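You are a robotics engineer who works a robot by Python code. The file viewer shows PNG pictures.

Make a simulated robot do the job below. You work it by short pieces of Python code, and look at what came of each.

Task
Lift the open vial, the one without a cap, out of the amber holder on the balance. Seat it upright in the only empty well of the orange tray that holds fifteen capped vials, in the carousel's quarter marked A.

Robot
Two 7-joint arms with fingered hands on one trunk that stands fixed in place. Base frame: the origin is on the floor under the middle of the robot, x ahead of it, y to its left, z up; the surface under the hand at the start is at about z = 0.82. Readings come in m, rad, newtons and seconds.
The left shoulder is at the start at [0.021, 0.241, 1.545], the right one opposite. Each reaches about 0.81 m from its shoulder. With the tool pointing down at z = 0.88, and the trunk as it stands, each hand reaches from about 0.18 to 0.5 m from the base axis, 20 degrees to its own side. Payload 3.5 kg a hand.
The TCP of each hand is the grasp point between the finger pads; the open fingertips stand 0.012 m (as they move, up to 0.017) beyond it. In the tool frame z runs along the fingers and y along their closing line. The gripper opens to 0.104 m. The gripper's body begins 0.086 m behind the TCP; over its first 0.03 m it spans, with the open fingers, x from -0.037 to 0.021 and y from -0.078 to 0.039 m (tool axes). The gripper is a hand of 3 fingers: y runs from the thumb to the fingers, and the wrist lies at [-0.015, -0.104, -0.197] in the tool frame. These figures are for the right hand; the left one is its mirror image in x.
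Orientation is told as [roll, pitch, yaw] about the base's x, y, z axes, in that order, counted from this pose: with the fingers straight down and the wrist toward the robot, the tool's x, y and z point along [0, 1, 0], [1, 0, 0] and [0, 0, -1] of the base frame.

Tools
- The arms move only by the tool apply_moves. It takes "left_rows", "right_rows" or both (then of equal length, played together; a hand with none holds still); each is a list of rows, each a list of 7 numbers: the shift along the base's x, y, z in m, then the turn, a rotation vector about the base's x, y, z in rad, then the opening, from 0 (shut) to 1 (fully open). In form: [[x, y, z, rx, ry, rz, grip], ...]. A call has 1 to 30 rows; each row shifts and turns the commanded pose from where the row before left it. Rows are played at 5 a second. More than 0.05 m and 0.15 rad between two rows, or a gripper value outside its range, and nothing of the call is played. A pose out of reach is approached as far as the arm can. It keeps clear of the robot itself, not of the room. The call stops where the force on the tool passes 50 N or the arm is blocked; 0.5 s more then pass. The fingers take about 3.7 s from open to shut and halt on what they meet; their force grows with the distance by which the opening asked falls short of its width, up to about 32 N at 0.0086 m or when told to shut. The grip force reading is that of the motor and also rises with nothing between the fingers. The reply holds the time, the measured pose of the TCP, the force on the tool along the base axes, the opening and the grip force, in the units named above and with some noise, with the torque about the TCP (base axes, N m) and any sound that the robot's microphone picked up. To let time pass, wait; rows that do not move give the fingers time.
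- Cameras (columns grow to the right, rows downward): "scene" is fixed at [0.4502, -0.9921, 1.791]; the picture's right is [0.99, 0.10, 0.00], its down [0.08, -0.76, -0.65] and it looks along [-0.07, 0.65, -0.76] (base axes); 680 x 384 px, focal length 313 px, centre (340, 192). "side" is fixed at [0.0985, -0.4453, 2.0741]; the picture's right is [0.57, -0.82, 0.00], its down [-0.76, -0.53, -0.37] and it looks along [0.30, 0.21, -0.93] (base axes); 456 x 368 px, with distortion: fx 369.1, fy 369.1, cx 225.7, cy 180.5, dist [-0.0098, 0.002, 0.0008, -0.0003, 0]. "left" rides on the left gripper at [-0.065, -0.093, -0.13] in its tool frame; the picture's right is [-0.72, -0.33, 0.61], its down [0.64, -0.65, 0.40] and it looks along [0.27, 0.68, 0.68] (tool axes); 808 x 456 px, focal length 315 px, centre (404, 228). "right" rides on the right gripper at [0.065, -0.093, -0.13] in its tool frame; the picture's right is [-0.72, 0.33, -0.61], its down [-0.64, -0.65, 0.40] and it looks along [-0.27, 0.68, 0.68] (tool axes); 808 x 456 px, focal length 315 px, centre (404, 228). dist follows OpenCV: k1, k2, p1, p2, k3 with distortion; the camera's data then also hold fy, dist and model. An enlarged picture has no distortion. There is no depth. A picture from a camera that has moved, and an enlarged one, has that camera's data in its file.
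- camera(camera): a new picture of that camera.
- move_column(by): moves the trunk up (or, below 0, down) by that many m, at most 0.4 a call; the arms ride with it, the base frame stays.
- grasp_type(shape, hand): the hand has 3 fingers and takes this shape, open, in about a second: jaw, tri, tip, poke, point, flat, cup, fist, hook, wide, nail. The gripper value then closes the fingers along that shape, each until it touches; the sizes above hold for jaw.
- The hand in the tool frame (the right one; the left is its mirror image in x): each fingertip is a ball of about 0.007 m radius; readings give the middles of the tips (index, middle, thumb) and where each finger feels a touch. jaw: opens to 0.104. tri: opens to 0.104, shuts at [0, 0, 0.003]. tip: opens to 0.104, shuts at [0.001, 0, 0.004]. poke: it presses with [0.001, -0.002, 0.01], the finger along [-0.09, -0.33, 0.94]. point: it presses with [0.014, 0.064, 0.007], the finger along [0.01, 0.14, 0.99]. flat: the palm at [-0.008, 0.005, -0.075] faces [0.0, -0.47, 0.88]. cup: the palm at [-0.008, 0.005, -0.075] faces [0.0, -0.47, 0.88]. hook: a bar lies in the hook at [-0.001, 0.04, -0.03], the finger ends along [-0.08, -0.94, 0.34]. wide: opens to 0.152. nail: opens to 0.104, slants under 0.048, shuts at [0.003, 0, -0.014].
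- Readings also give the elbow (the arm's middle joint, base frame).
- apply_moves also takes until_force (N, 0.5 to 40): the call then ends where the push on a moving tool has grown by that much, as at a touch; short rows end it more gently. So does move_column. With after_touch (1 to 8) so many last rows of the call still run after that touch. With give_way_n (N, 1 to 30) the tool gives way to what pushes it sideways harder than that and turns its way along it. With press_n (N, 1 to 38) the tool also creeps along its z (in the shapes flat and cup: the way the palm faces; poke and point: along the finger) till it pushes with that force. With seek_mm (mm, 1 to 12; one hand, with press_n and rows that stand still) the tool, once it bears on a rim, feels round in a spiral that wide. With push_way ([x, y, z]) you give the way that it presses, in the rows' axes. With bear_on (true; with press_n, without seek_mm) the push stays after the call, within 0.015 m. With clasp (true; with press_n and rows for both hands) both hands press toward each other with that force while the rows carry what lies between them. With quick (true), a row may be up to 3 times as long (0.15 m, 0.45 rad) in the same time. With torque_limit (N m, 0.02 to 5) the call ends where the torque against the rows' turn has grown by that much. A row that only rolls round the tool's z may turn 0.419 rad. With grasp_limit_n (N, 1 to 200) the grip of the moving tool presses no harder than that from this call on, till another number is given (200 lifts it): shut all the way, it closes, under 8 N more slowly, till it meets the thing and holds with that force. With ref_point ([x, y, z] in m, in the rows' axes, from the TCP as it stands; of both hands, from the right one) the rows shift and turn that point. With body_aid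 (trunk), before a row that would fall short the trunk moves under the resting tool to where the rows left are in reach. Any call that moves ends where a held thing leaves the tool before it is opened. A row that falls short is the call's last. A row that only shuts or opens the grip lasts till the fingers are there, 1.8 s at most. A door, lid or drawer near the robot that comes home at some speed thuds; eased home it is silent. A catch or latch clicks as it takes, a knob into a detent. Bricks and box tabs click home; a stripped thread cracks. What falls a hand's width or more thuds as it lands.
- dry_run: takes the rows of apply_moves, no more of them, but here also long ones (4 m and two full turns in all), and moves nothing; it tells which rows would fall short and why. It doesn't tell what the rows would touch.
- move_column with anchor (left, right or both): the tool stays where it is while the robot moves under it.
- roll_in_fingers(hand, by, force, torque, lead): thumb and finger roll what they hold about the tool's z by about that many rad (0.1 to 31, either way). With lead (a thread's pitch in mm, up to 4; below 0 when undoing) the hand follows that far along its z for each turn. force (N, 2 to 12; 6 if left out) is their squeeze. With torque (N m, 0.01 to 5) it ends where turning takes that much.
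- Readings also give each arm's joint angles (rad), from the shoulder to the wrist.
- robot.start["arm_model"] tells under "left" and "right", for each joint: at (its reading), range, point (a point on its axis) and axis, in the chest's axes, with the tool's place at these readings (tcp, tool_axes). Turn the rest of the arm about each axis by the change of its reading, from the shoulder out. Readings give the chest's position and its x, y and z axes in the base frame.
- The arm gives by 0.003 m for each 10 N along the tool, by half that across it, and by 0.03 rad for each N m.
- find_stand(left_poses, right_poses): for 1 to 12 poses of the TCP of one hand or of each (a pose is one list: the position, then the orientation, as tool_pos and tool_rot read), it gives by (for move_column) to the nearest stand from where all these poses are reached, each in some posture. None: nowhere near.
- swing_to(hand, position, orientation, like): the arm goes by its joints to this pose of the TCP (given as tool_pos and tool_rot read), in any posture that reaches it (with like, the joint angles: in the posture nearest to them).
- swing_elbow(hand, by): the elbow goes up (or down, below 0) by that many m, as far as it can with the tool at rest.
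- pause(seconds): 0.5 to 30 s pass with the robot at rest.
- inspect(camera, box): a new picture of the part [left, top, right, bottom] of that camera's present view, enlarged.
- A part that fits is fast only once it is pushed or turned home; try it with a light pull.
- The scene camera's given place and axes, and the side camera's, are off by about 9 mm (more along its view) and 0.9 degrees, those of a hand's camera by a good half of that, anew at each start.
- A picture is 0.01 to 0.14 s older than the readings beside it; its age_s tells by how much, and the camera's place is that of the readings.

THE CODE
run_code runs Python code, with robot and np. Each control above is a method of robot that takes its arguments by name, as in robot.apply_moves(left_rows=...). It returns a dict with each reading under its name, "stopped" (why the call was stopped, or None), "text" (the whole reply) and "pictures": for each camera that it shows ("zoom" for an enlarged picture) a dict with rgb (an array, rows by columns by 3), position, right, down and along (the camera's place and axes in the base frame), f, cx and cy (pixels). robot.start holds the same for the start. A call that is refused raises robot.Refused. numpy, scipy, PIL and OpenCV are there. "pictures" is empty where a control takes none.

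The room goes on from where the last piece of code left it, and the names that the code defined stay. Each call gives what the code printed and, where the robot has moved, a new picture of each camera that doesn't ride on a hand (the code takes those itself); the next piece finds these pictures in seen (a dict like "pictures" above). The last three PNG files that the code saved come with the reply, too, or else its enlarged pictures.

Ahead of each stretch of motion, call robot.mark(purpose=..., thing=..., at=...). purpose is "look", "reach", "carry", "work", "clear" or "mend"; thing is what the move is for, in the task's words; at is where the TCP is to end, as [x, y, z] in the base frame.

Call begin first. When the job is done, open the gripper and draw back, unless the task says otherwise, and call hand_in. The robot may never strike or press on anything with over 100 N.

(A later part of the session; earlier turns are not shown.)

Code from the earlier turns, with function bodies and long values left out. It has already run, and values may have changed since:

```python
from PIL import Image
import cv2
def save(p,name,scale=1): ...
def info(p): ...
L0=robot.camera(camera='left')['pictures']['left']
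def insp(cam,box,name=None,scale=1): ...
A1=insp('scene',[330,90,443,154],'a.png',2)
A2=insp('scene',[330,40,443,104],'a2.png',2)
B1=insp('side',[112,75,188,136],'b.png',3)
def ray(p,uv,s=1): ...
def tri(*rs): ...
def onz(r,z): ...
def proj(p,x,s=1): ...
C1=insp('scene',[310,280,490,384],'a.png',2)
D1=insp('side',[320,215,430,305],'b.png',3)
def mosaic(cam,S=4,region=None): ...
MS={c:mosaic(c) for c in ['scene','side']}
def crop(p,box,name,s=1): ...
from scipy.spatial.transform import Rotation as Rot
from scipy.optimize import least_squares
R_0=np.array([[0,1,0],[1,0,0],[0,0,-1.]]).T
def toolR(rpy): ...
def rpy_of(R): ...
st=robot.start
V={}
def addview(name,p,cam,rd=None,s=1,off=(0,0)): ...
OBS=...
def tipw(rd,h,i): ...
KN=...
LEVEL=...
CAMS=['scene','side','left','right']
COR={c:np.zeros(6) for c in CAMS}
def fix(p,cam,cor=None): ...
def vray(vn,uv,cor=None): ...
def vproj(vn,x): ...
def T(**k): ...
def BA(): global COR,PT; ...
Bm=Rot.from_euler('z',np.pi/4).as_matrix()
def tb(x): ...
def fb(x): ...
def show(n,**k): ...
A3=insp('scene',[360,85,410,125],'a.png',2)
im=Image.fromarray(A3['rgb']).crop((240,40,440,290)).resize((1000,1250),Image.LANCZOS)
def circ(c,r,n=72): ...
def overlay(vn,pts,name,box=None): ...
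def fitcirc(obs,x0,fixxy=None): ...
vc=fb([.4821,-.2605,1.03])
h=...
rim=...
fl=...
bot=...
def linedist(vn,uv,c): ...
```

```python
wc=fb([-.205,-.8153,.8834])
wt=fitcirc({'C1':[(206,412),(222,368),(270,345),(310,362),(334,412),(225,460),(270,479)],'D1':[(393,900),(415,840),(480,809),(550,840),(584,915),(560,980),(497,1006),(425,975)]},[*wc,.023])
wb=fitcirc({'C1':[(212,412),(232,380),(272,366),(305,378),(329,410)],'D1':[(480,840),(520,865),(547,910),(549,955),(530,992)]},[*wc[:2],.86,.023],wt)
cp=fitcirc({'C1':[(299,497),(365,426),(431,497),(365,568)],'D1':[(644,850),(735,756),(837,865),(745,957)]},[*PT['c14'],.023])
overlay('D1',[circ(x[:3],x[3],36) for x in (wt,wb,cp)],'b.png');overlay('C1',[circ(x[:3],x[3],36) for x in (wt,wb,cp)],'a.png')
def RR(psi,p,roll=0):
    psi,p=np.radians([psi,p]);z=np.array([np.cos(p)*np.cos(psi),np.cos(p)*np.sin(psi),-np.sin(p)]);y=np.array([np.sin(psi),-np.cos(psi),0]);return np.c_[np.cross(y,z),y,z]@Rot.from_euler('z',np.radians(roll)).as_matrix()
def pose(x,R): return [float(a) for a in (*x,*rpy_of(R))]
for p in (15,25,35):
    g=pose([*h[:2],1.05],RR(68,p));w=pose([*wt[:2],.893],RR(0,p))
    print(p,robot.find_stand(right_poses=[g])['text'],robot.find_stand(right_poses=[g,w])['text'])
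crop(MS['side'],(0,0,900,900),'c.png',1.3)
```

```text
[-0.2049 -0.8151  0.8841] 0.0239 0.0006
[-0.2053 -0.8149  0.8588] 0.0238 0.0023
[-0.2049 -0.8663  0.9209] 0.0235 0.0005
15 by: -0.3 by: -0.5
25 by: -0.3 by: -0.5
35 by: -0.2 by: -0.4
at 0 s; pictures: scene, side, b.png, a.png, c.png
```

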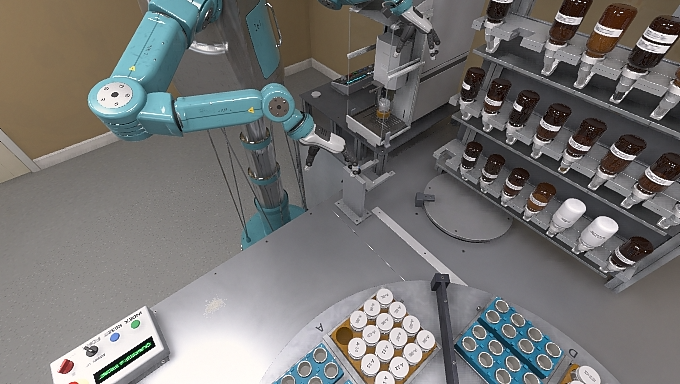

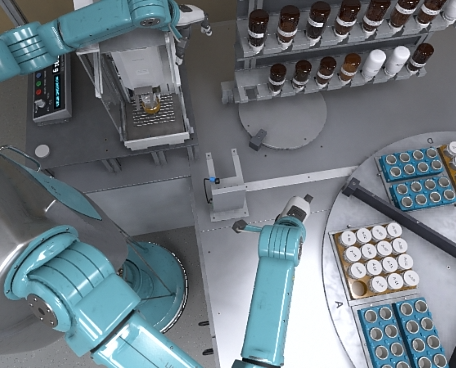

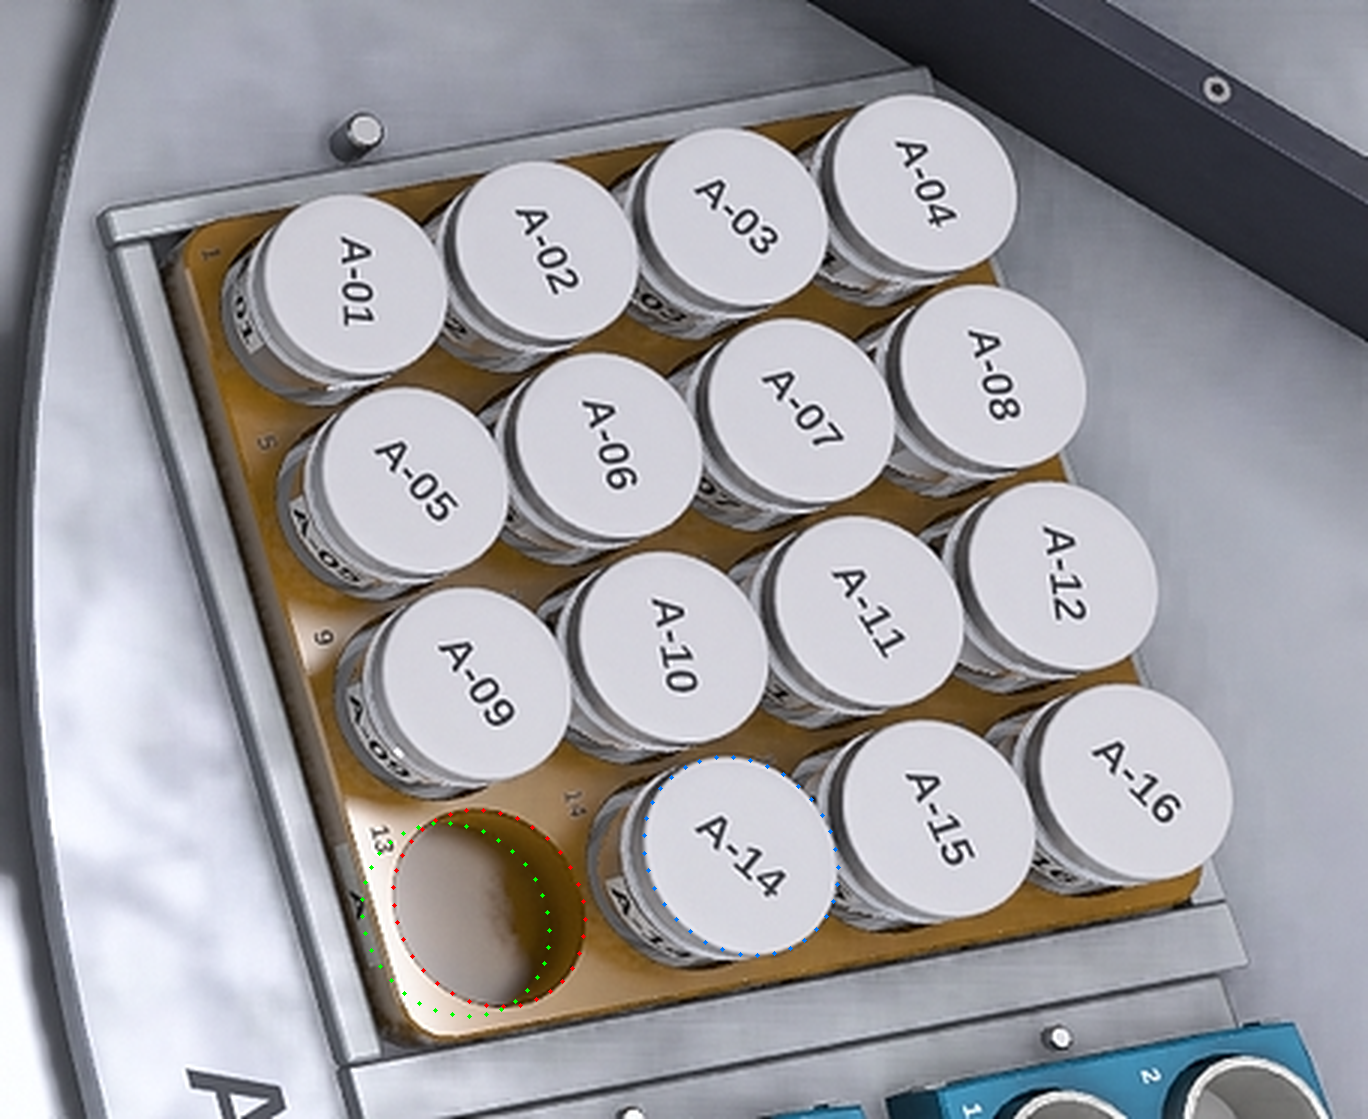

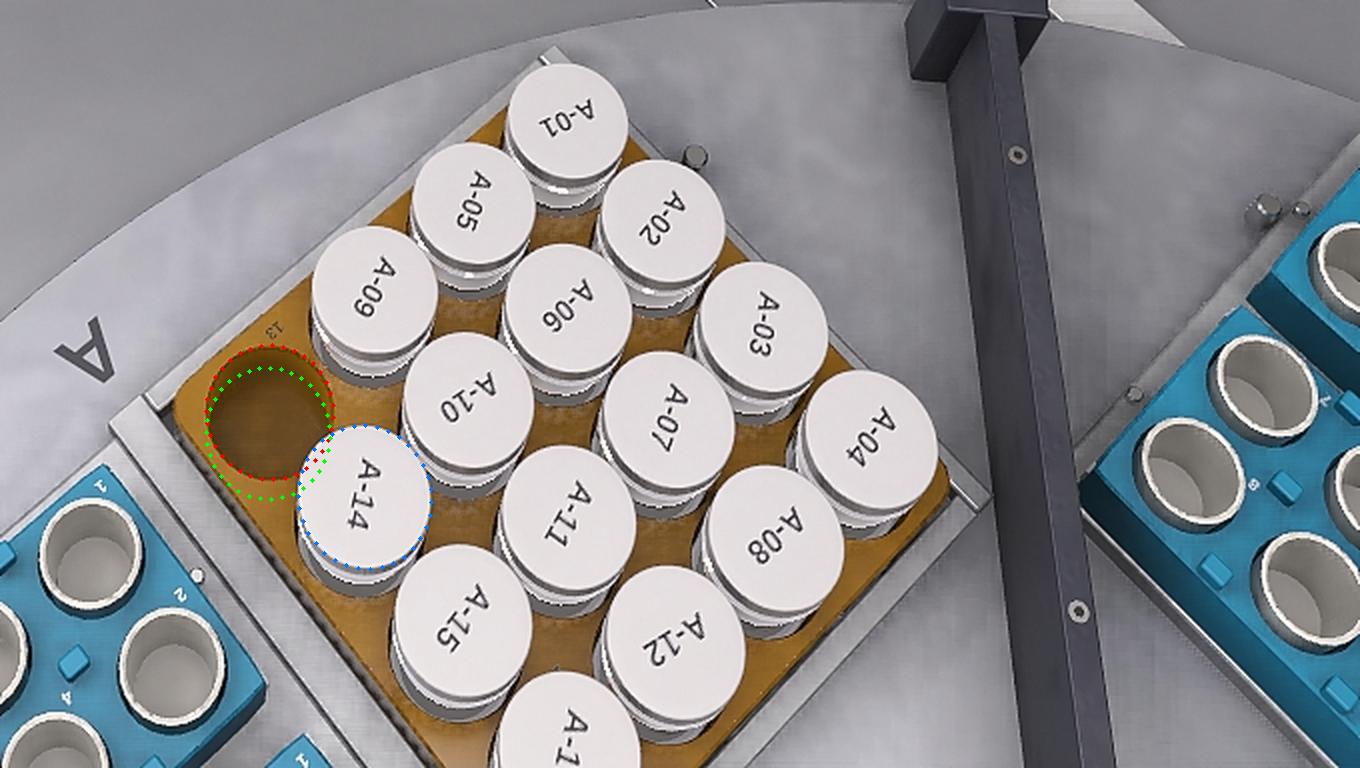

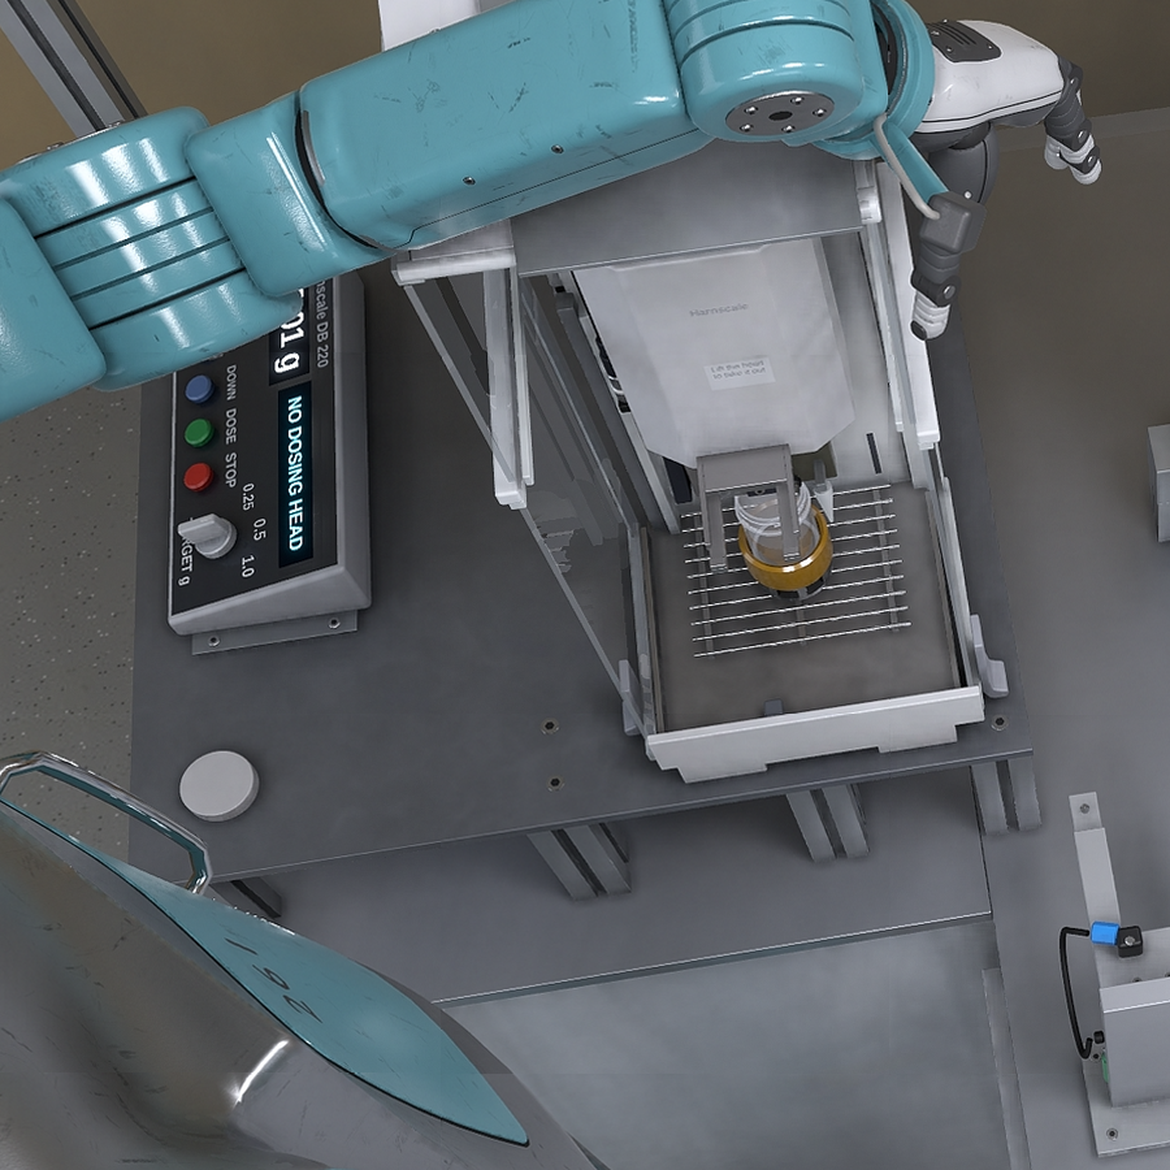

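```python
AM=st['arm_model']
def fk(hand,q,chest=(0,0,1.545)):
    m=AM[hand];R=np.eye(3);t=np.zeros(3);pts=[];axs=[]
    for i in range(7):
        p=np.array(m['point'][i]);a=np.array(m['axis'][i]);a=a/np.linalg.norm(a)
        pts.append(R@p+t+chest);axs.append(R@a)
        Ri=cv2.Rodrigues(a*(q[i]-m['at'][i]))[0]
        t=R@(p-Ri@p)+t;R=R@Ri
    return R@np.array(m['tcp'])+t+chest,R@np.array(m['tool_axes']).T,np.array(pts),np.array(axs)
def ik(hand,x,R,q0,cz,wq=1e-3):
    rg=np.array(AM[hand]['range']);q0=np.clip(q0,rg[:,0]+.021,rg[:,1]-.021)
    def res(q):
        a,b,_,_=fk(hand,q,(0.001,0,cz));return np.r_[a-x,.3*cv2.Rodrigues(b@R.T)[0].ravel(),wq*(q-q0)]
    s=least_squares(res,q0,bounds=(rg[:,0]+.02,rg[:,1]-.02),max_nfev=60);return s.x,np.linalg.norm(s.fun[:6])
q0=np.array(st['right_joint angles'])
for nm,x,psis in (('bal',np.r_[h[:2],1.05],(60,70)),('tray',np.r_[wt[:2],.893],(0,-8))):
  for psi in psis:
    for p in (15,25):
        for dz in (-.2,-.3,-.4,-.5):
            q,e=ik('right',x,RR(psi,p),q0,1.545+dz);P=fk('right',q,(0,0,1.545+dz))[2]
            print(nm,psi,p,dz,round(e,4),q.round(2),'elb',P[3].round(2),'wr',P[5].round(2))
```

```text
bal 60 15 -0.2 0.0001 [ 0.22 -0.38 -0.51  1.31 -0.72 -0.37  1.93] elb [ 0.1  -0.12  1.08] wr [0.34 0.04 1.09]
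bal 60 15 -0.3 0.0 [ 0.3  -0.38 -0.58  1.57 -0.49 -0.7   1.73] elb [ 0.12 -0.11  0.99] wr [0.34 0.04 1.09]
bal 60 15 -0.4 0.0 [ 0.51 -0.38 -0.64  1.7  -0.39 -1.02  1.73] elb [ 0.17 -0.11  0.92] wr [0.34 0.04 1.09]
bal 60 15 -0.5 0.0 [ 0.82 -0.38 -0.64  1.71 -0.26 -1.29  1.79] elb [ 0.24 -0.11  0.87] wr [0.34 0.04 1.09]
bal 60 25 -0.2 0.0 [ 0.27 -0.38 -0.55  1.36 -0.59 -0.62  1.73] elb [ 0.12 -0.11  1.09] wr [0.34 0.05 1.12]
bal 60 25 -0.3 0.0 [ 0.39 -0.38 -0.62  1.58 -0.45 -0.94  1.64] elb [ 0.15 -0.11  1.  ] wr [0.34 0.05 1.12]
bal 60 25 -0.4 0.0 [ 0.64 -0.38 -0.66  1.67 -0.33 -1.24  1.67] elb [ 0.2  -0.11  0.94] wr [0.34 0.05 1.12]
bal 60 25 -0.5 0.0001 [ 0.99 -0.34 -0.69  1.64 -0.13 -1.48  1.79] elb [ 0.26 -0.12  0.91] wr [0.34 0.05 1.12]
bal 70 15 -0.2 0.0 [ 0.24 -0.38 -0.38  1.32  0.08 -0.34  1.07] elb [ 0.11 -0.12  1.08] wr [0.36 0.01 1.09]
bal 70 15 -0.3 0.0 [ 0.31 -0.38 -0.46  1.58 -0.07 -0.66  1.29] elb [ 0.13 -0.12  0.99] wr [0.36 0.01 1.09]
bal 70 15 -0.4 0.0002 [ 0.6  -0.25 -0.64  1.7  -0.07 -0.98  1.64] elb [ 0.2  -0.15  0.92] wr [0.36 0.01 1.09]
bal 70 15 -0.5 0.0 [ 0.79 -0.38 -0.52  1.71 -0.04 -1.21  1.56] elb [ 0.23 -0.12  0.87] wr [0.36 0.01 1.09]
bal 70 25 -0.2 0.0001 [ 0.29 -0.35 -0.47  1.38 -0.16 -0.57  1.28] elb [ 0.12 -0.12  1.09] wr [0.36 0.02 1.12]
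bal 70 25 -0.3 0.0 [ 0.46 -0.27 -0.61  1.59 -0.14 -0.91  1.48] elb [ 0.17 -0.14  1.  ] wr [0.36 0.02 1.12]
bal 70 25 -0.4 0.0001 [ 0.64 -0.34 -0.57  1.68 -0.09 -1.18  1.47] elb [ 0.21 -0.12  0.94] wr [0.36 0.02 1.12]
bal 70 25 -0.5 0.0 [ 0.94 -0.35 -0.55  1.65  0.02 -1.39  1.55] elb [ 0.26 -0.12  0.9 ] wr [0.36 0.02 1.12]
tray 0 15 -0.2 0.0159 [ 0.37  0.69 -0.1   0.2   0.46  0.52  1.79] elb [ 0.13 -0.43  1.14] wr [ 0.23 -0.61  0.94]
tray 0 15 -0.3 0.0 [-0.05  0.72  0.35  1.    1.22  0.06  0.92] elb [ 0.03 -0.45  1.02] wr [ 0.24 -0.62  0.93]
tray 0 15 -0.4 0.0 [ 0.07  0.51  0.83  1.38  0.68 -0.47  1.02] elb [ 0.06 -0.4   0.89] wr [ 0.24 -0.62  0.93]
tray 0 15 -0.5 0.0 [ 0.08  0.62  0.84  1.58  0.53 -0.73  1.29] elb [ 0.06 -0.43  0.81] wr [ 0.24 -0.62  0.93]
tray 0 25 -0.2 0.0003 [ 0.33  0.76 -0.26  0.34  0.71  0.32  1.63] elb [ 0.12 -0.44  1.14] wr [ 0.25 -0.62  0.96]
tray 0 25 -0.3 0.0 [ 0.09  0.51  0.74  1.12  0.69 -0.36  0.88] elb [ 0.06 -0.41  0.99] wr [ 0.25 -0.62  0.96]
tray 0 25 -0.4 0.0 [ 0.06  0.57  0.78  1.44  0.47 -0.65  1.19] elb [ 0.05 -0.42  0.9 ] wr [ 0.25 -0.62  0.96]
tray 0 25 -0.5 0.0 [ 0.03  0.76  0.76  1.6   0.47 -0.89  1.4 ] elb [ 0.05 -0.46  0.84] wr [ 0.25 -0.62  0.96]
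tray -8 15 -0.2 0.0074 [0.4  0.63 0.11 0.2  0.53 0.49 1.54] elb [ 0.14 -0.42  1.13] wr [ 0.25 -0.59  0.94]
tray -8 15 -0.3 0.0 [ 0.18  0.37  0.85  1.09  0.81 -0.17  0.69] elb [ 0.09 -0.37  0.98] wr [ 0.25 -0.59  0.93]
tray -8 15 -0.4 0.0 [ 0.22  0.34  0.94  1.45  0.36 -0.52  1.08] elb [ 0.1  -0.36  0.88] wr [ 0.25 -0.59  0.93]
tray -8 15 -0.5 0.0 [ 0.2   0.5   0.85  1.65  0.24 -0.79  1.38] elb [ 0.09 -0.4   0.8 ] wr [ 0.25 -0.59  0.93]
tray -8 25 -0.2 0.0001 [0.23 0.61 0.28 0.57 1.04 0.16 0.85] elb [ 0.1  -0.42  1.12] wr [ 0.26 -0.59  0.96]
tray -8 25 -0.3 0.0 [ 0.24  0.34  0.93  1.2   0.33 -0.41  0.95] elb [ 0.1  -0.36  0.98] wr [ 0.26 -0.59  0.96]
tray -8 25 -0.4 0.0 [ 0.17  0.45  0.82  1.5   0.18 -0.71  1.31] elb [ 0.08 -0.39  0.89] wr [ 0.26 -0.59  0.96]
tray -8 25 -0.5 0.0 [ 0.12  0.67  0.73  1.66  0.22 -0.97  1.53] elb [ 0.07 -0.44  0.83] wr [ 0.26 -0.59  0.96]
at 0 s; pictures: none, as the robot has not moved
```

```python
D2=insp('side',[335,270,411,331],'b.png',3);addview('D2',D2,'side',s=3)
crop(MS['scene'],(1250,0,1900,400),'a.png',2)
crop(MS['scene'],(500,0,1300,1000),'c.png',1)
def onb(r,ax,val):
    o,d=tb(r[0]),tb(r[1]);return o+d*(val-o[ax])/d[ax]
for z in (.82,1.2,1.6): print('post',tb(onz(vray('sd',(60-400,50)),z)))
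print('tower',onb(vray('sc',(665,35)),1,-.33),onb(vray('sc',(715,10)),1,-.35))
print('white',[onb(vray('sd',(295-400,38)),1,w) for w in(-.16,-.18,-.2)])
show('cruc2',C1=(172,667),r0=(1962,1722));show('cruc1',C1=(91,553),r0=(1909,1767))
r=robot.dry_run(right_rows=[[0,0,.02,0,0,0,1]]);print(r)
```

```text
post [1.2056 0.3129 0.82  ]
post [0.7678 0.1015 1.2   ]
post [ 0.307 -0.121  1.6  ]
tower [ 0.4999 -0.33    1.4378] [ 0.5319 -0.35    1.4541]
white [array([ 0.4867, -0.16  ,  1.4316]), array([ 0.4222, -0.18  ,  1.4887]), array([ 0.3577, -0.2   ,  1.5457])]
cruc2 [-0.2754 -0.8836  0.9746] [0.0235, 0.0235]
cruc1 [-0.2752 -0.8426  0.9788] [0.0242, 0.0242]
{'stopped': None, 'text': 'every row is in reach\nright fingertips at the last pose, as now bent (base frame): [[0.425, -0.426, 1.257], [0.426, -0.443, 1.256], [0.308, -0.433, 1.258]]', 'every row is in reach': '', 'right fingertips at the last pose, as now bent (base frame)': [[0.425, -0.426, 1.257], [0.426, -0.443, 1.256], [0.308, -0.433, 1.258]], 'pictures': {}}
at 0 s; pictures: scene, side, b.png, a.png, c.png
```

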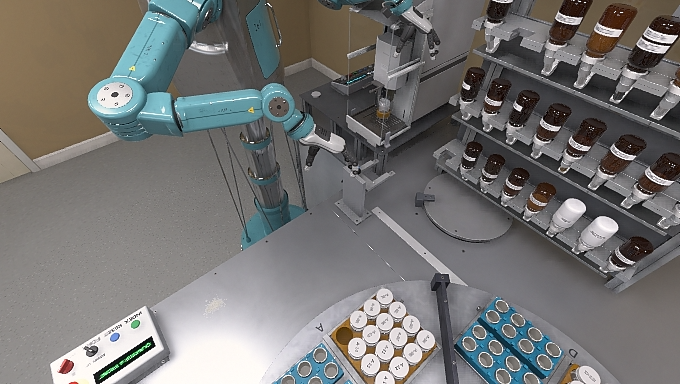

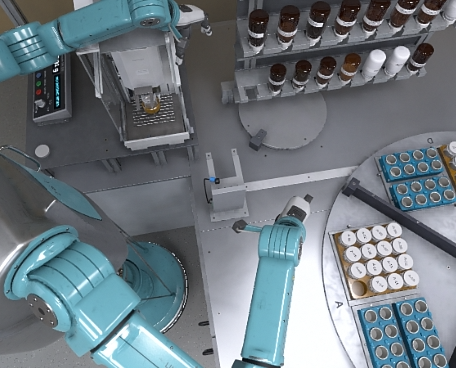

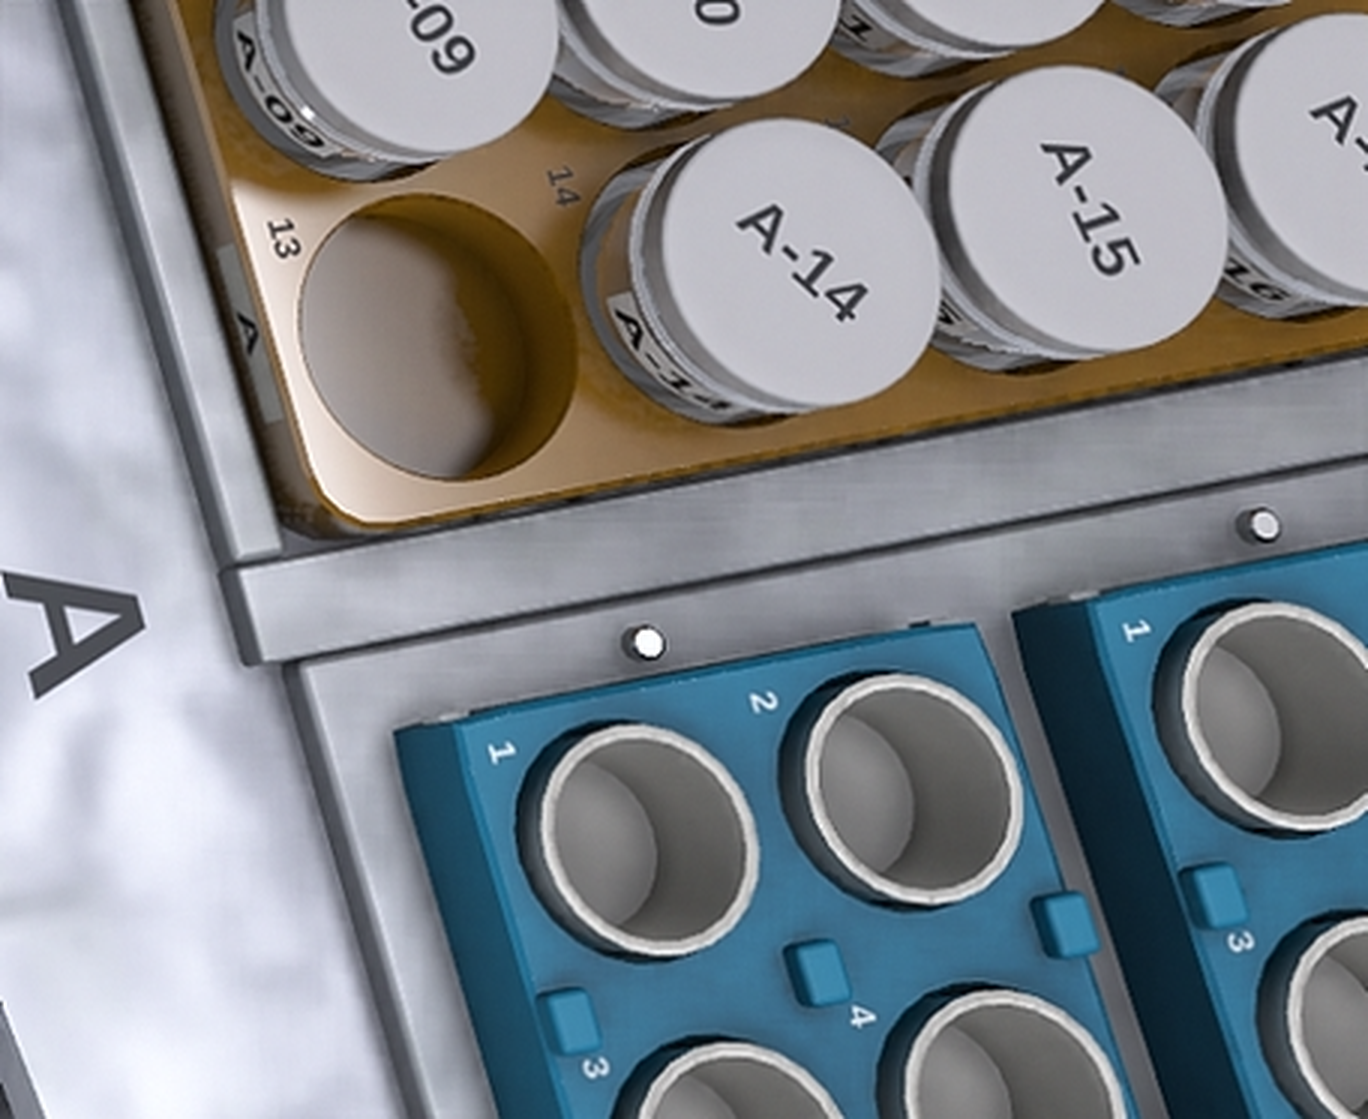

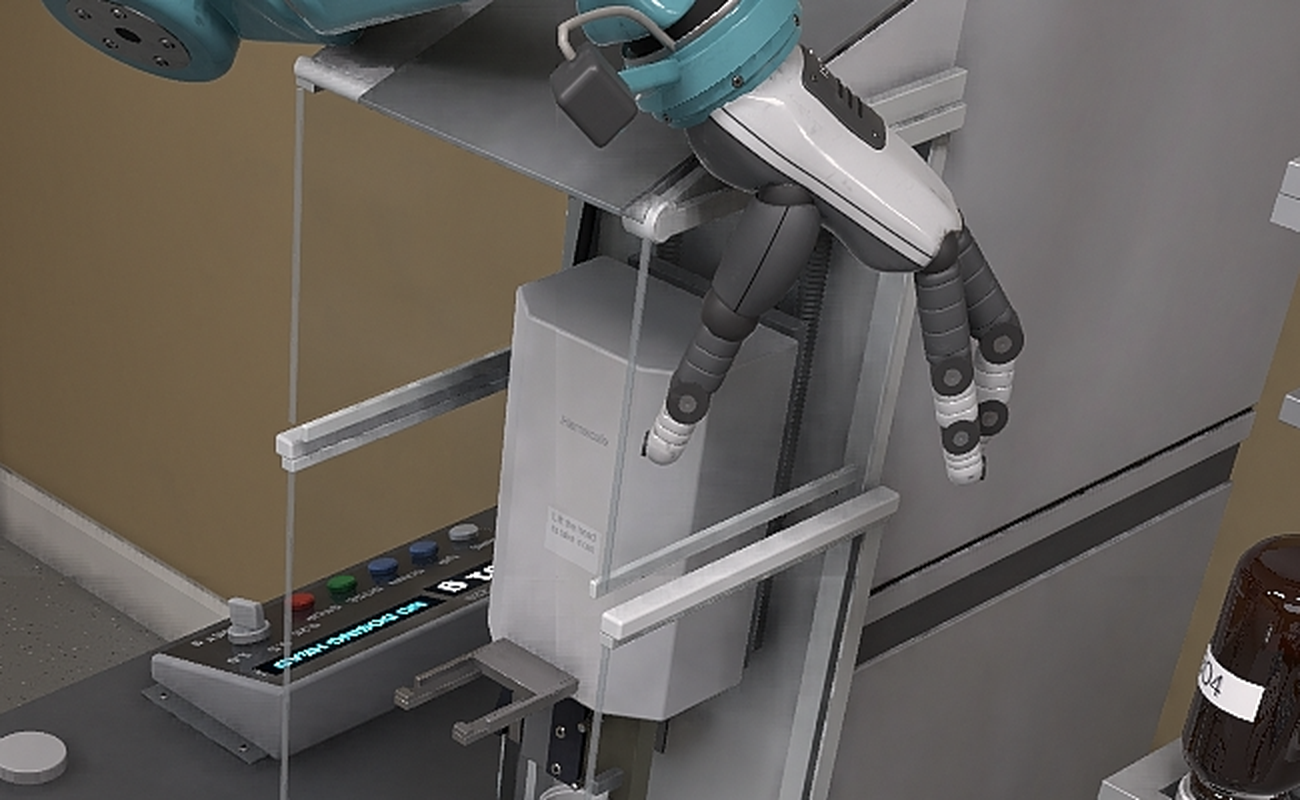

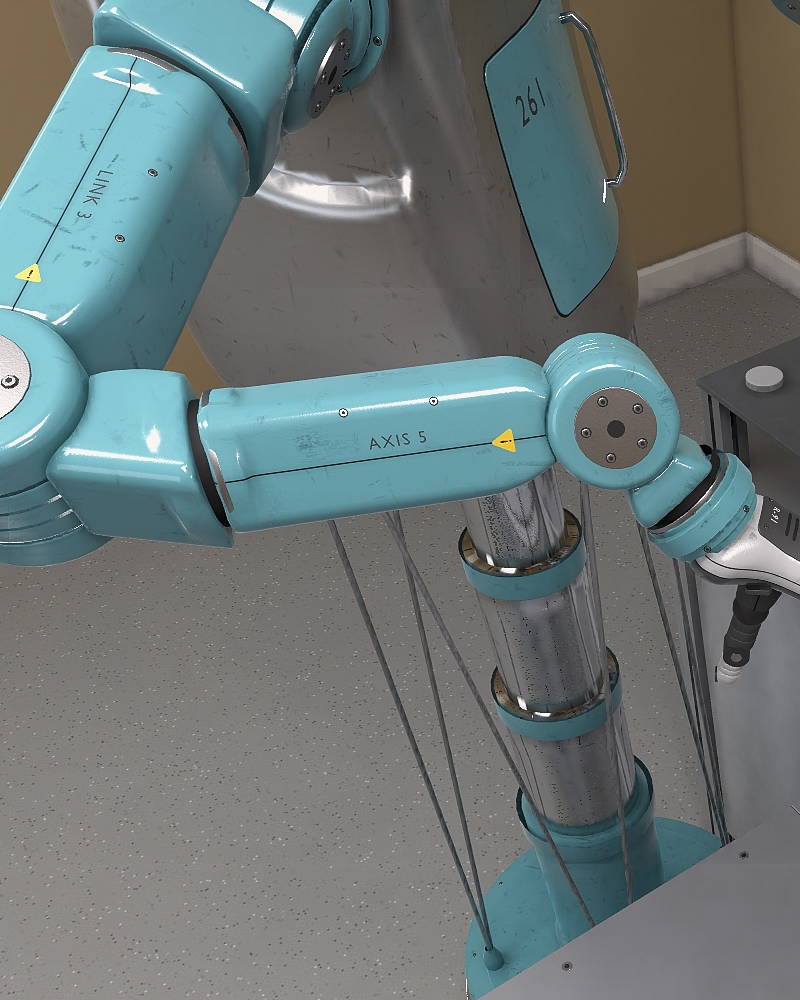

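```python
show('cruc1',C1=(91,553),D2=(650,840));show('blue corner',C1=(106,464),D2=(470,715))
PRE=fb([.30,-.33,1.085])
robot.mark(purpose='reach',thing='open vial',at=[float(a) for a in PRE])
rd=robot.grasp_type(shape='tip',hand='right');print(rd['text'])
H1=insp('scene',[275,110,388,190],'a.png',2);addview('H1',H1,'scene',s=2)
R1=robot.camera(camera='right')['pictures']['right'];save(R1,'r.png',2);addview('R1',R1,'right',rd,s=2)
```

```text
cruc1 [-0.289  -0.8164  0.9086] [0.0001, 0.0001]
blue corner [-0.2656 -0.795   0.9023] [0.0006, 0.0006]
clock: 0.9
left_tool_pos: [0.5894, -0.0031, 1.3425]
left_tool_rot: [-0.001, 0.001, 0.001]
left_force: [-0.5, 0.2, 0.4]
left_ft_torque: [0.01, -0.01, 0.01]
left_grip_width: 0.1036
left_grasp_force: 0.1
left_shape: jaw
left_fingertips: [[-0.006, 0.0582, 0.0031], [0.0112, 0.0588, 0.0039], [-0.0003, -0.0589, 0.0017]]
left_joint angles: [1.21, -0.021, -0.939, 1.157, 0.433, -1.532, 0.845]
left_elbow: [0.3086, 0.2092, 1.4511]
right_tool_pos: [0.3669, -0.4327, 1.2407]
right_tool_rot: [0.0, -0.001, 0.003]
right_force: [0.1, 0.0, -0.5]
right_ft_torque: [-0.01, -0.01, 0.0]
right_grip_width: 0.1031
right_grasp_force: 0.0
right_shape: tip
right_fingertips: [[0.0009, 0.0584, 0.0029], [-0.0093, -0.0033, -0.0423], [0.0, -0.0591, 0.0019]]
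right_joint angles: [-0.571, 1.237, 0.386, 2.114, 0.937, -0.949, 0.489]
right_elbow: [-0.0053, -0.5281, 1.4578]
trunk travel left (down, up): [-0.639, 0.115]
chest position: [0.0013, 0.0004, 1.5449]
chest axes: [[1.0, 0.0, -0.0028], [0.0, 1.0, 0.0], [0.0028, 0.0, 1.0]]
at 1 s; pictures: scene, side, a.png, r.png
```

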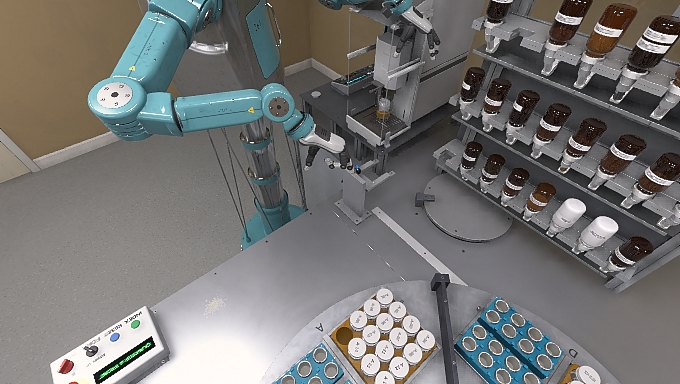

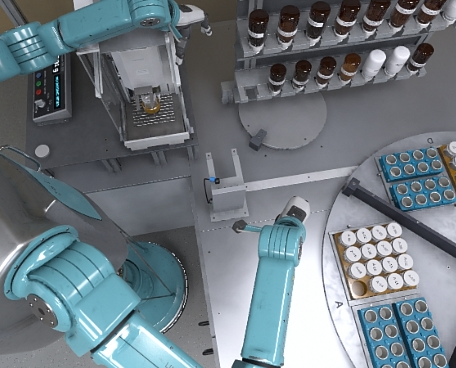

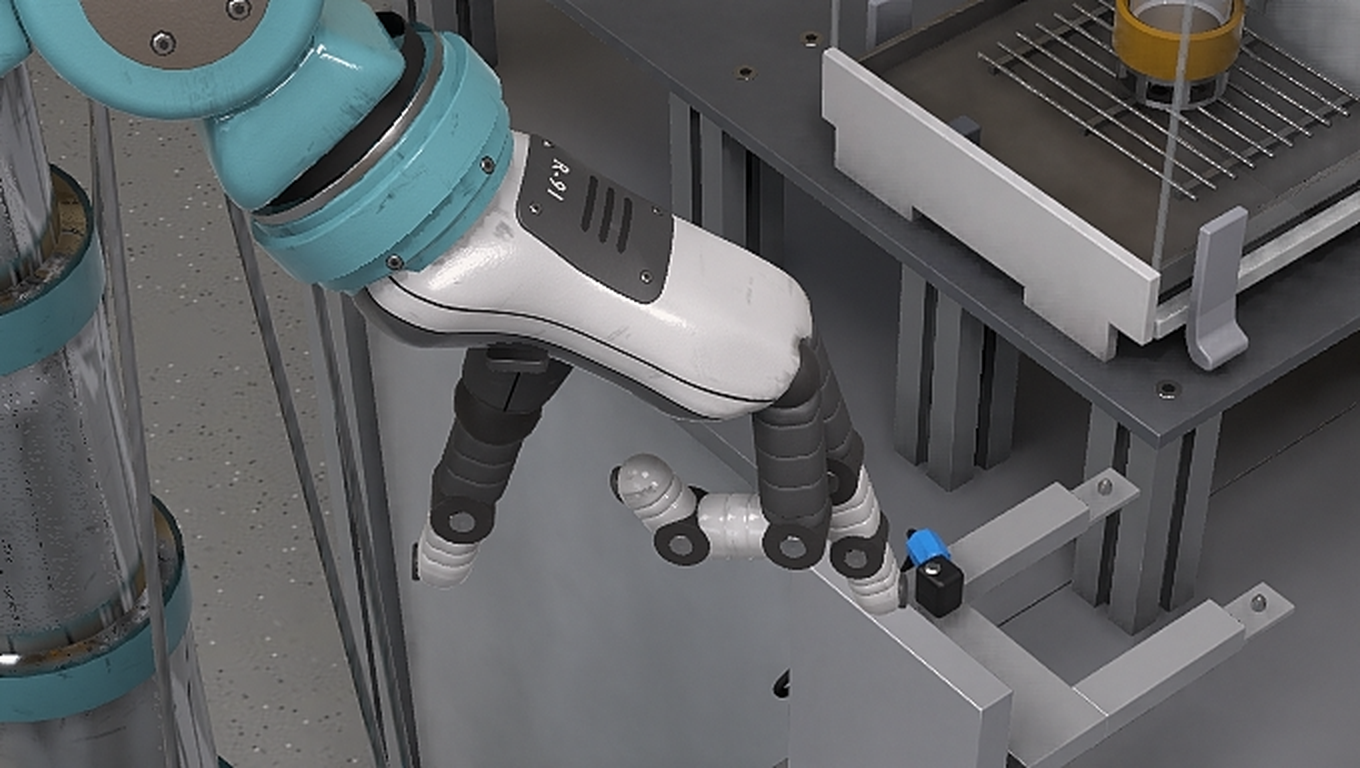

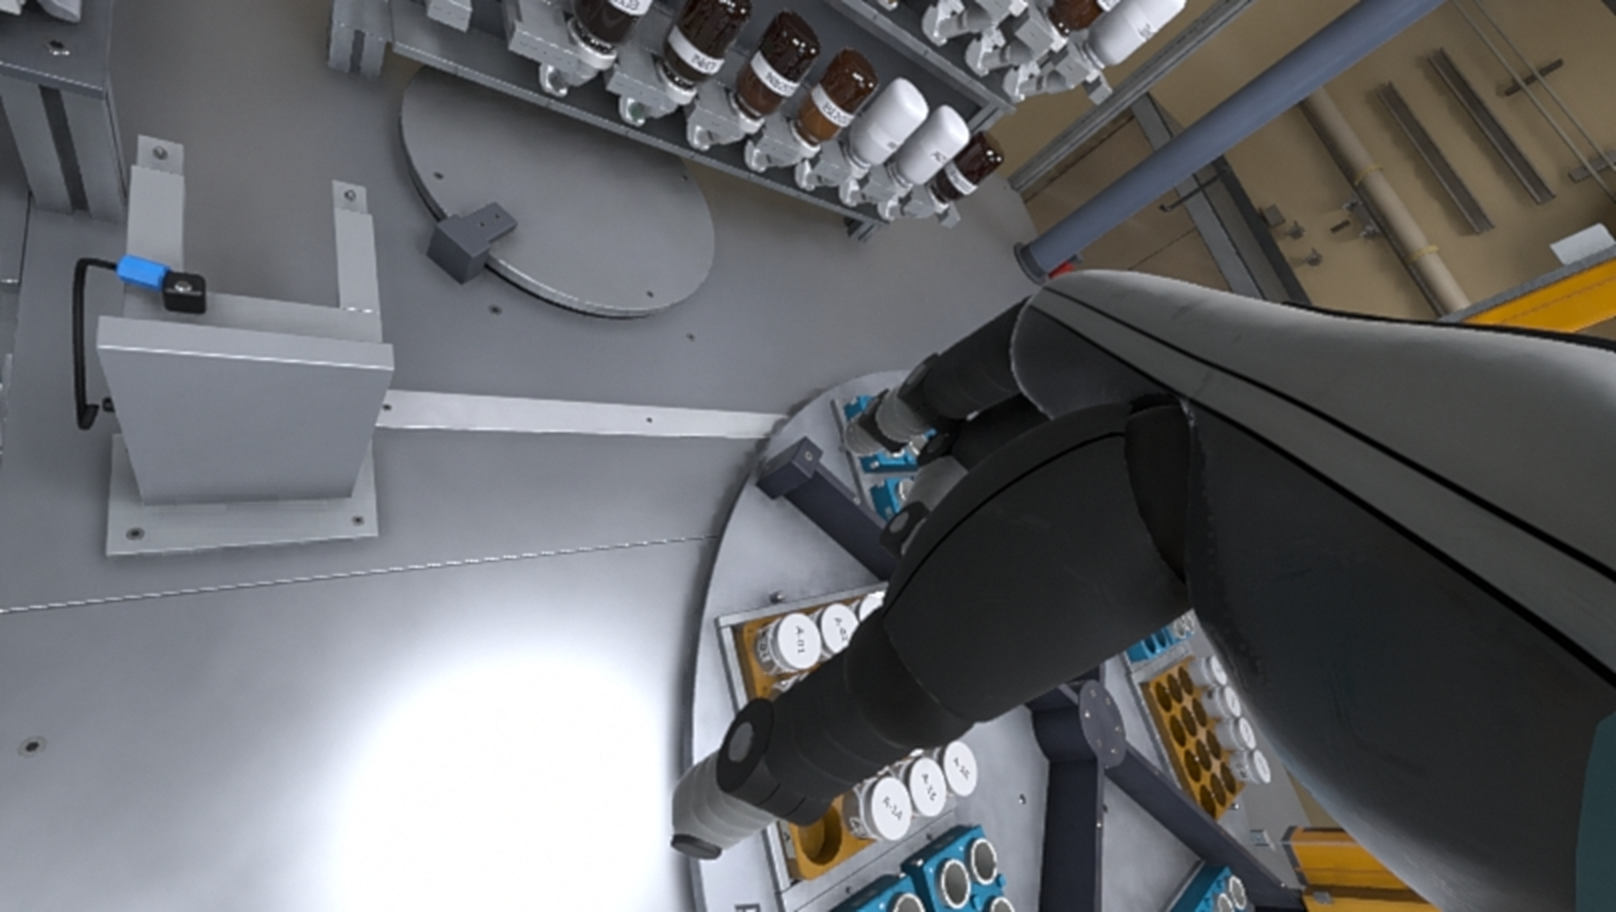

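```python
R2=insp('right',[400,160,560,290],'r.png',2);addview('R2',R2,'right',rd,s=2)
def totool(x,rd): return (np.array(x)-rd['right_tool_pos'])@toolR(rd['right_tool_rot'])
def joint(a,b,ht,rd):
    X=toolR(rd['right_tool_rot'])[:,0]
    o1,d1=a;o2,d2=b
    x,e=tri((o1+X*ht,d1),(o2-X*ht,d2));return totool(x,rd),e
for n,a,b in [('mPIP',(792,546),(932,450)),('mDIP',(681,544),(900,530)),('iDIP',(856,556),(872,412)),('iPIP',(828,481),(916,377)),('tIP',(461,521),(740,740))]:
    print(n,*joint(vray('H1',a),vray('R1',b),.008,rd))
for i in range(3): print(vproj('H1',tipw(rd,'right',i)),vproj('R2',tipw(rd,'right',i)))
```

```text
mPIP [-0.0102  0.0341 -0.0298] [0.0014, 0.0014]
mDIP [-0.0097  0.0056 -0.0277] [0.0014, 0.0014]
iDIP [ 0.0029  0.0493 -0.014 ] [0.0022, 0.0022]
iPIP [ 0.0066  0.042  -0.0371] [0.0013, 0.0013]
tIP [ 0.0033 -0.0531 -0.0194] [0.0007, 0.0007]
[884.7127 593.8922] [479.9491 392.8557]
[643.6182 480.3696] [821.8202 823.0332]
[444.5443 566.4379] [ -57.866  1699.3424]
at 1 s; pictures: r.png
```

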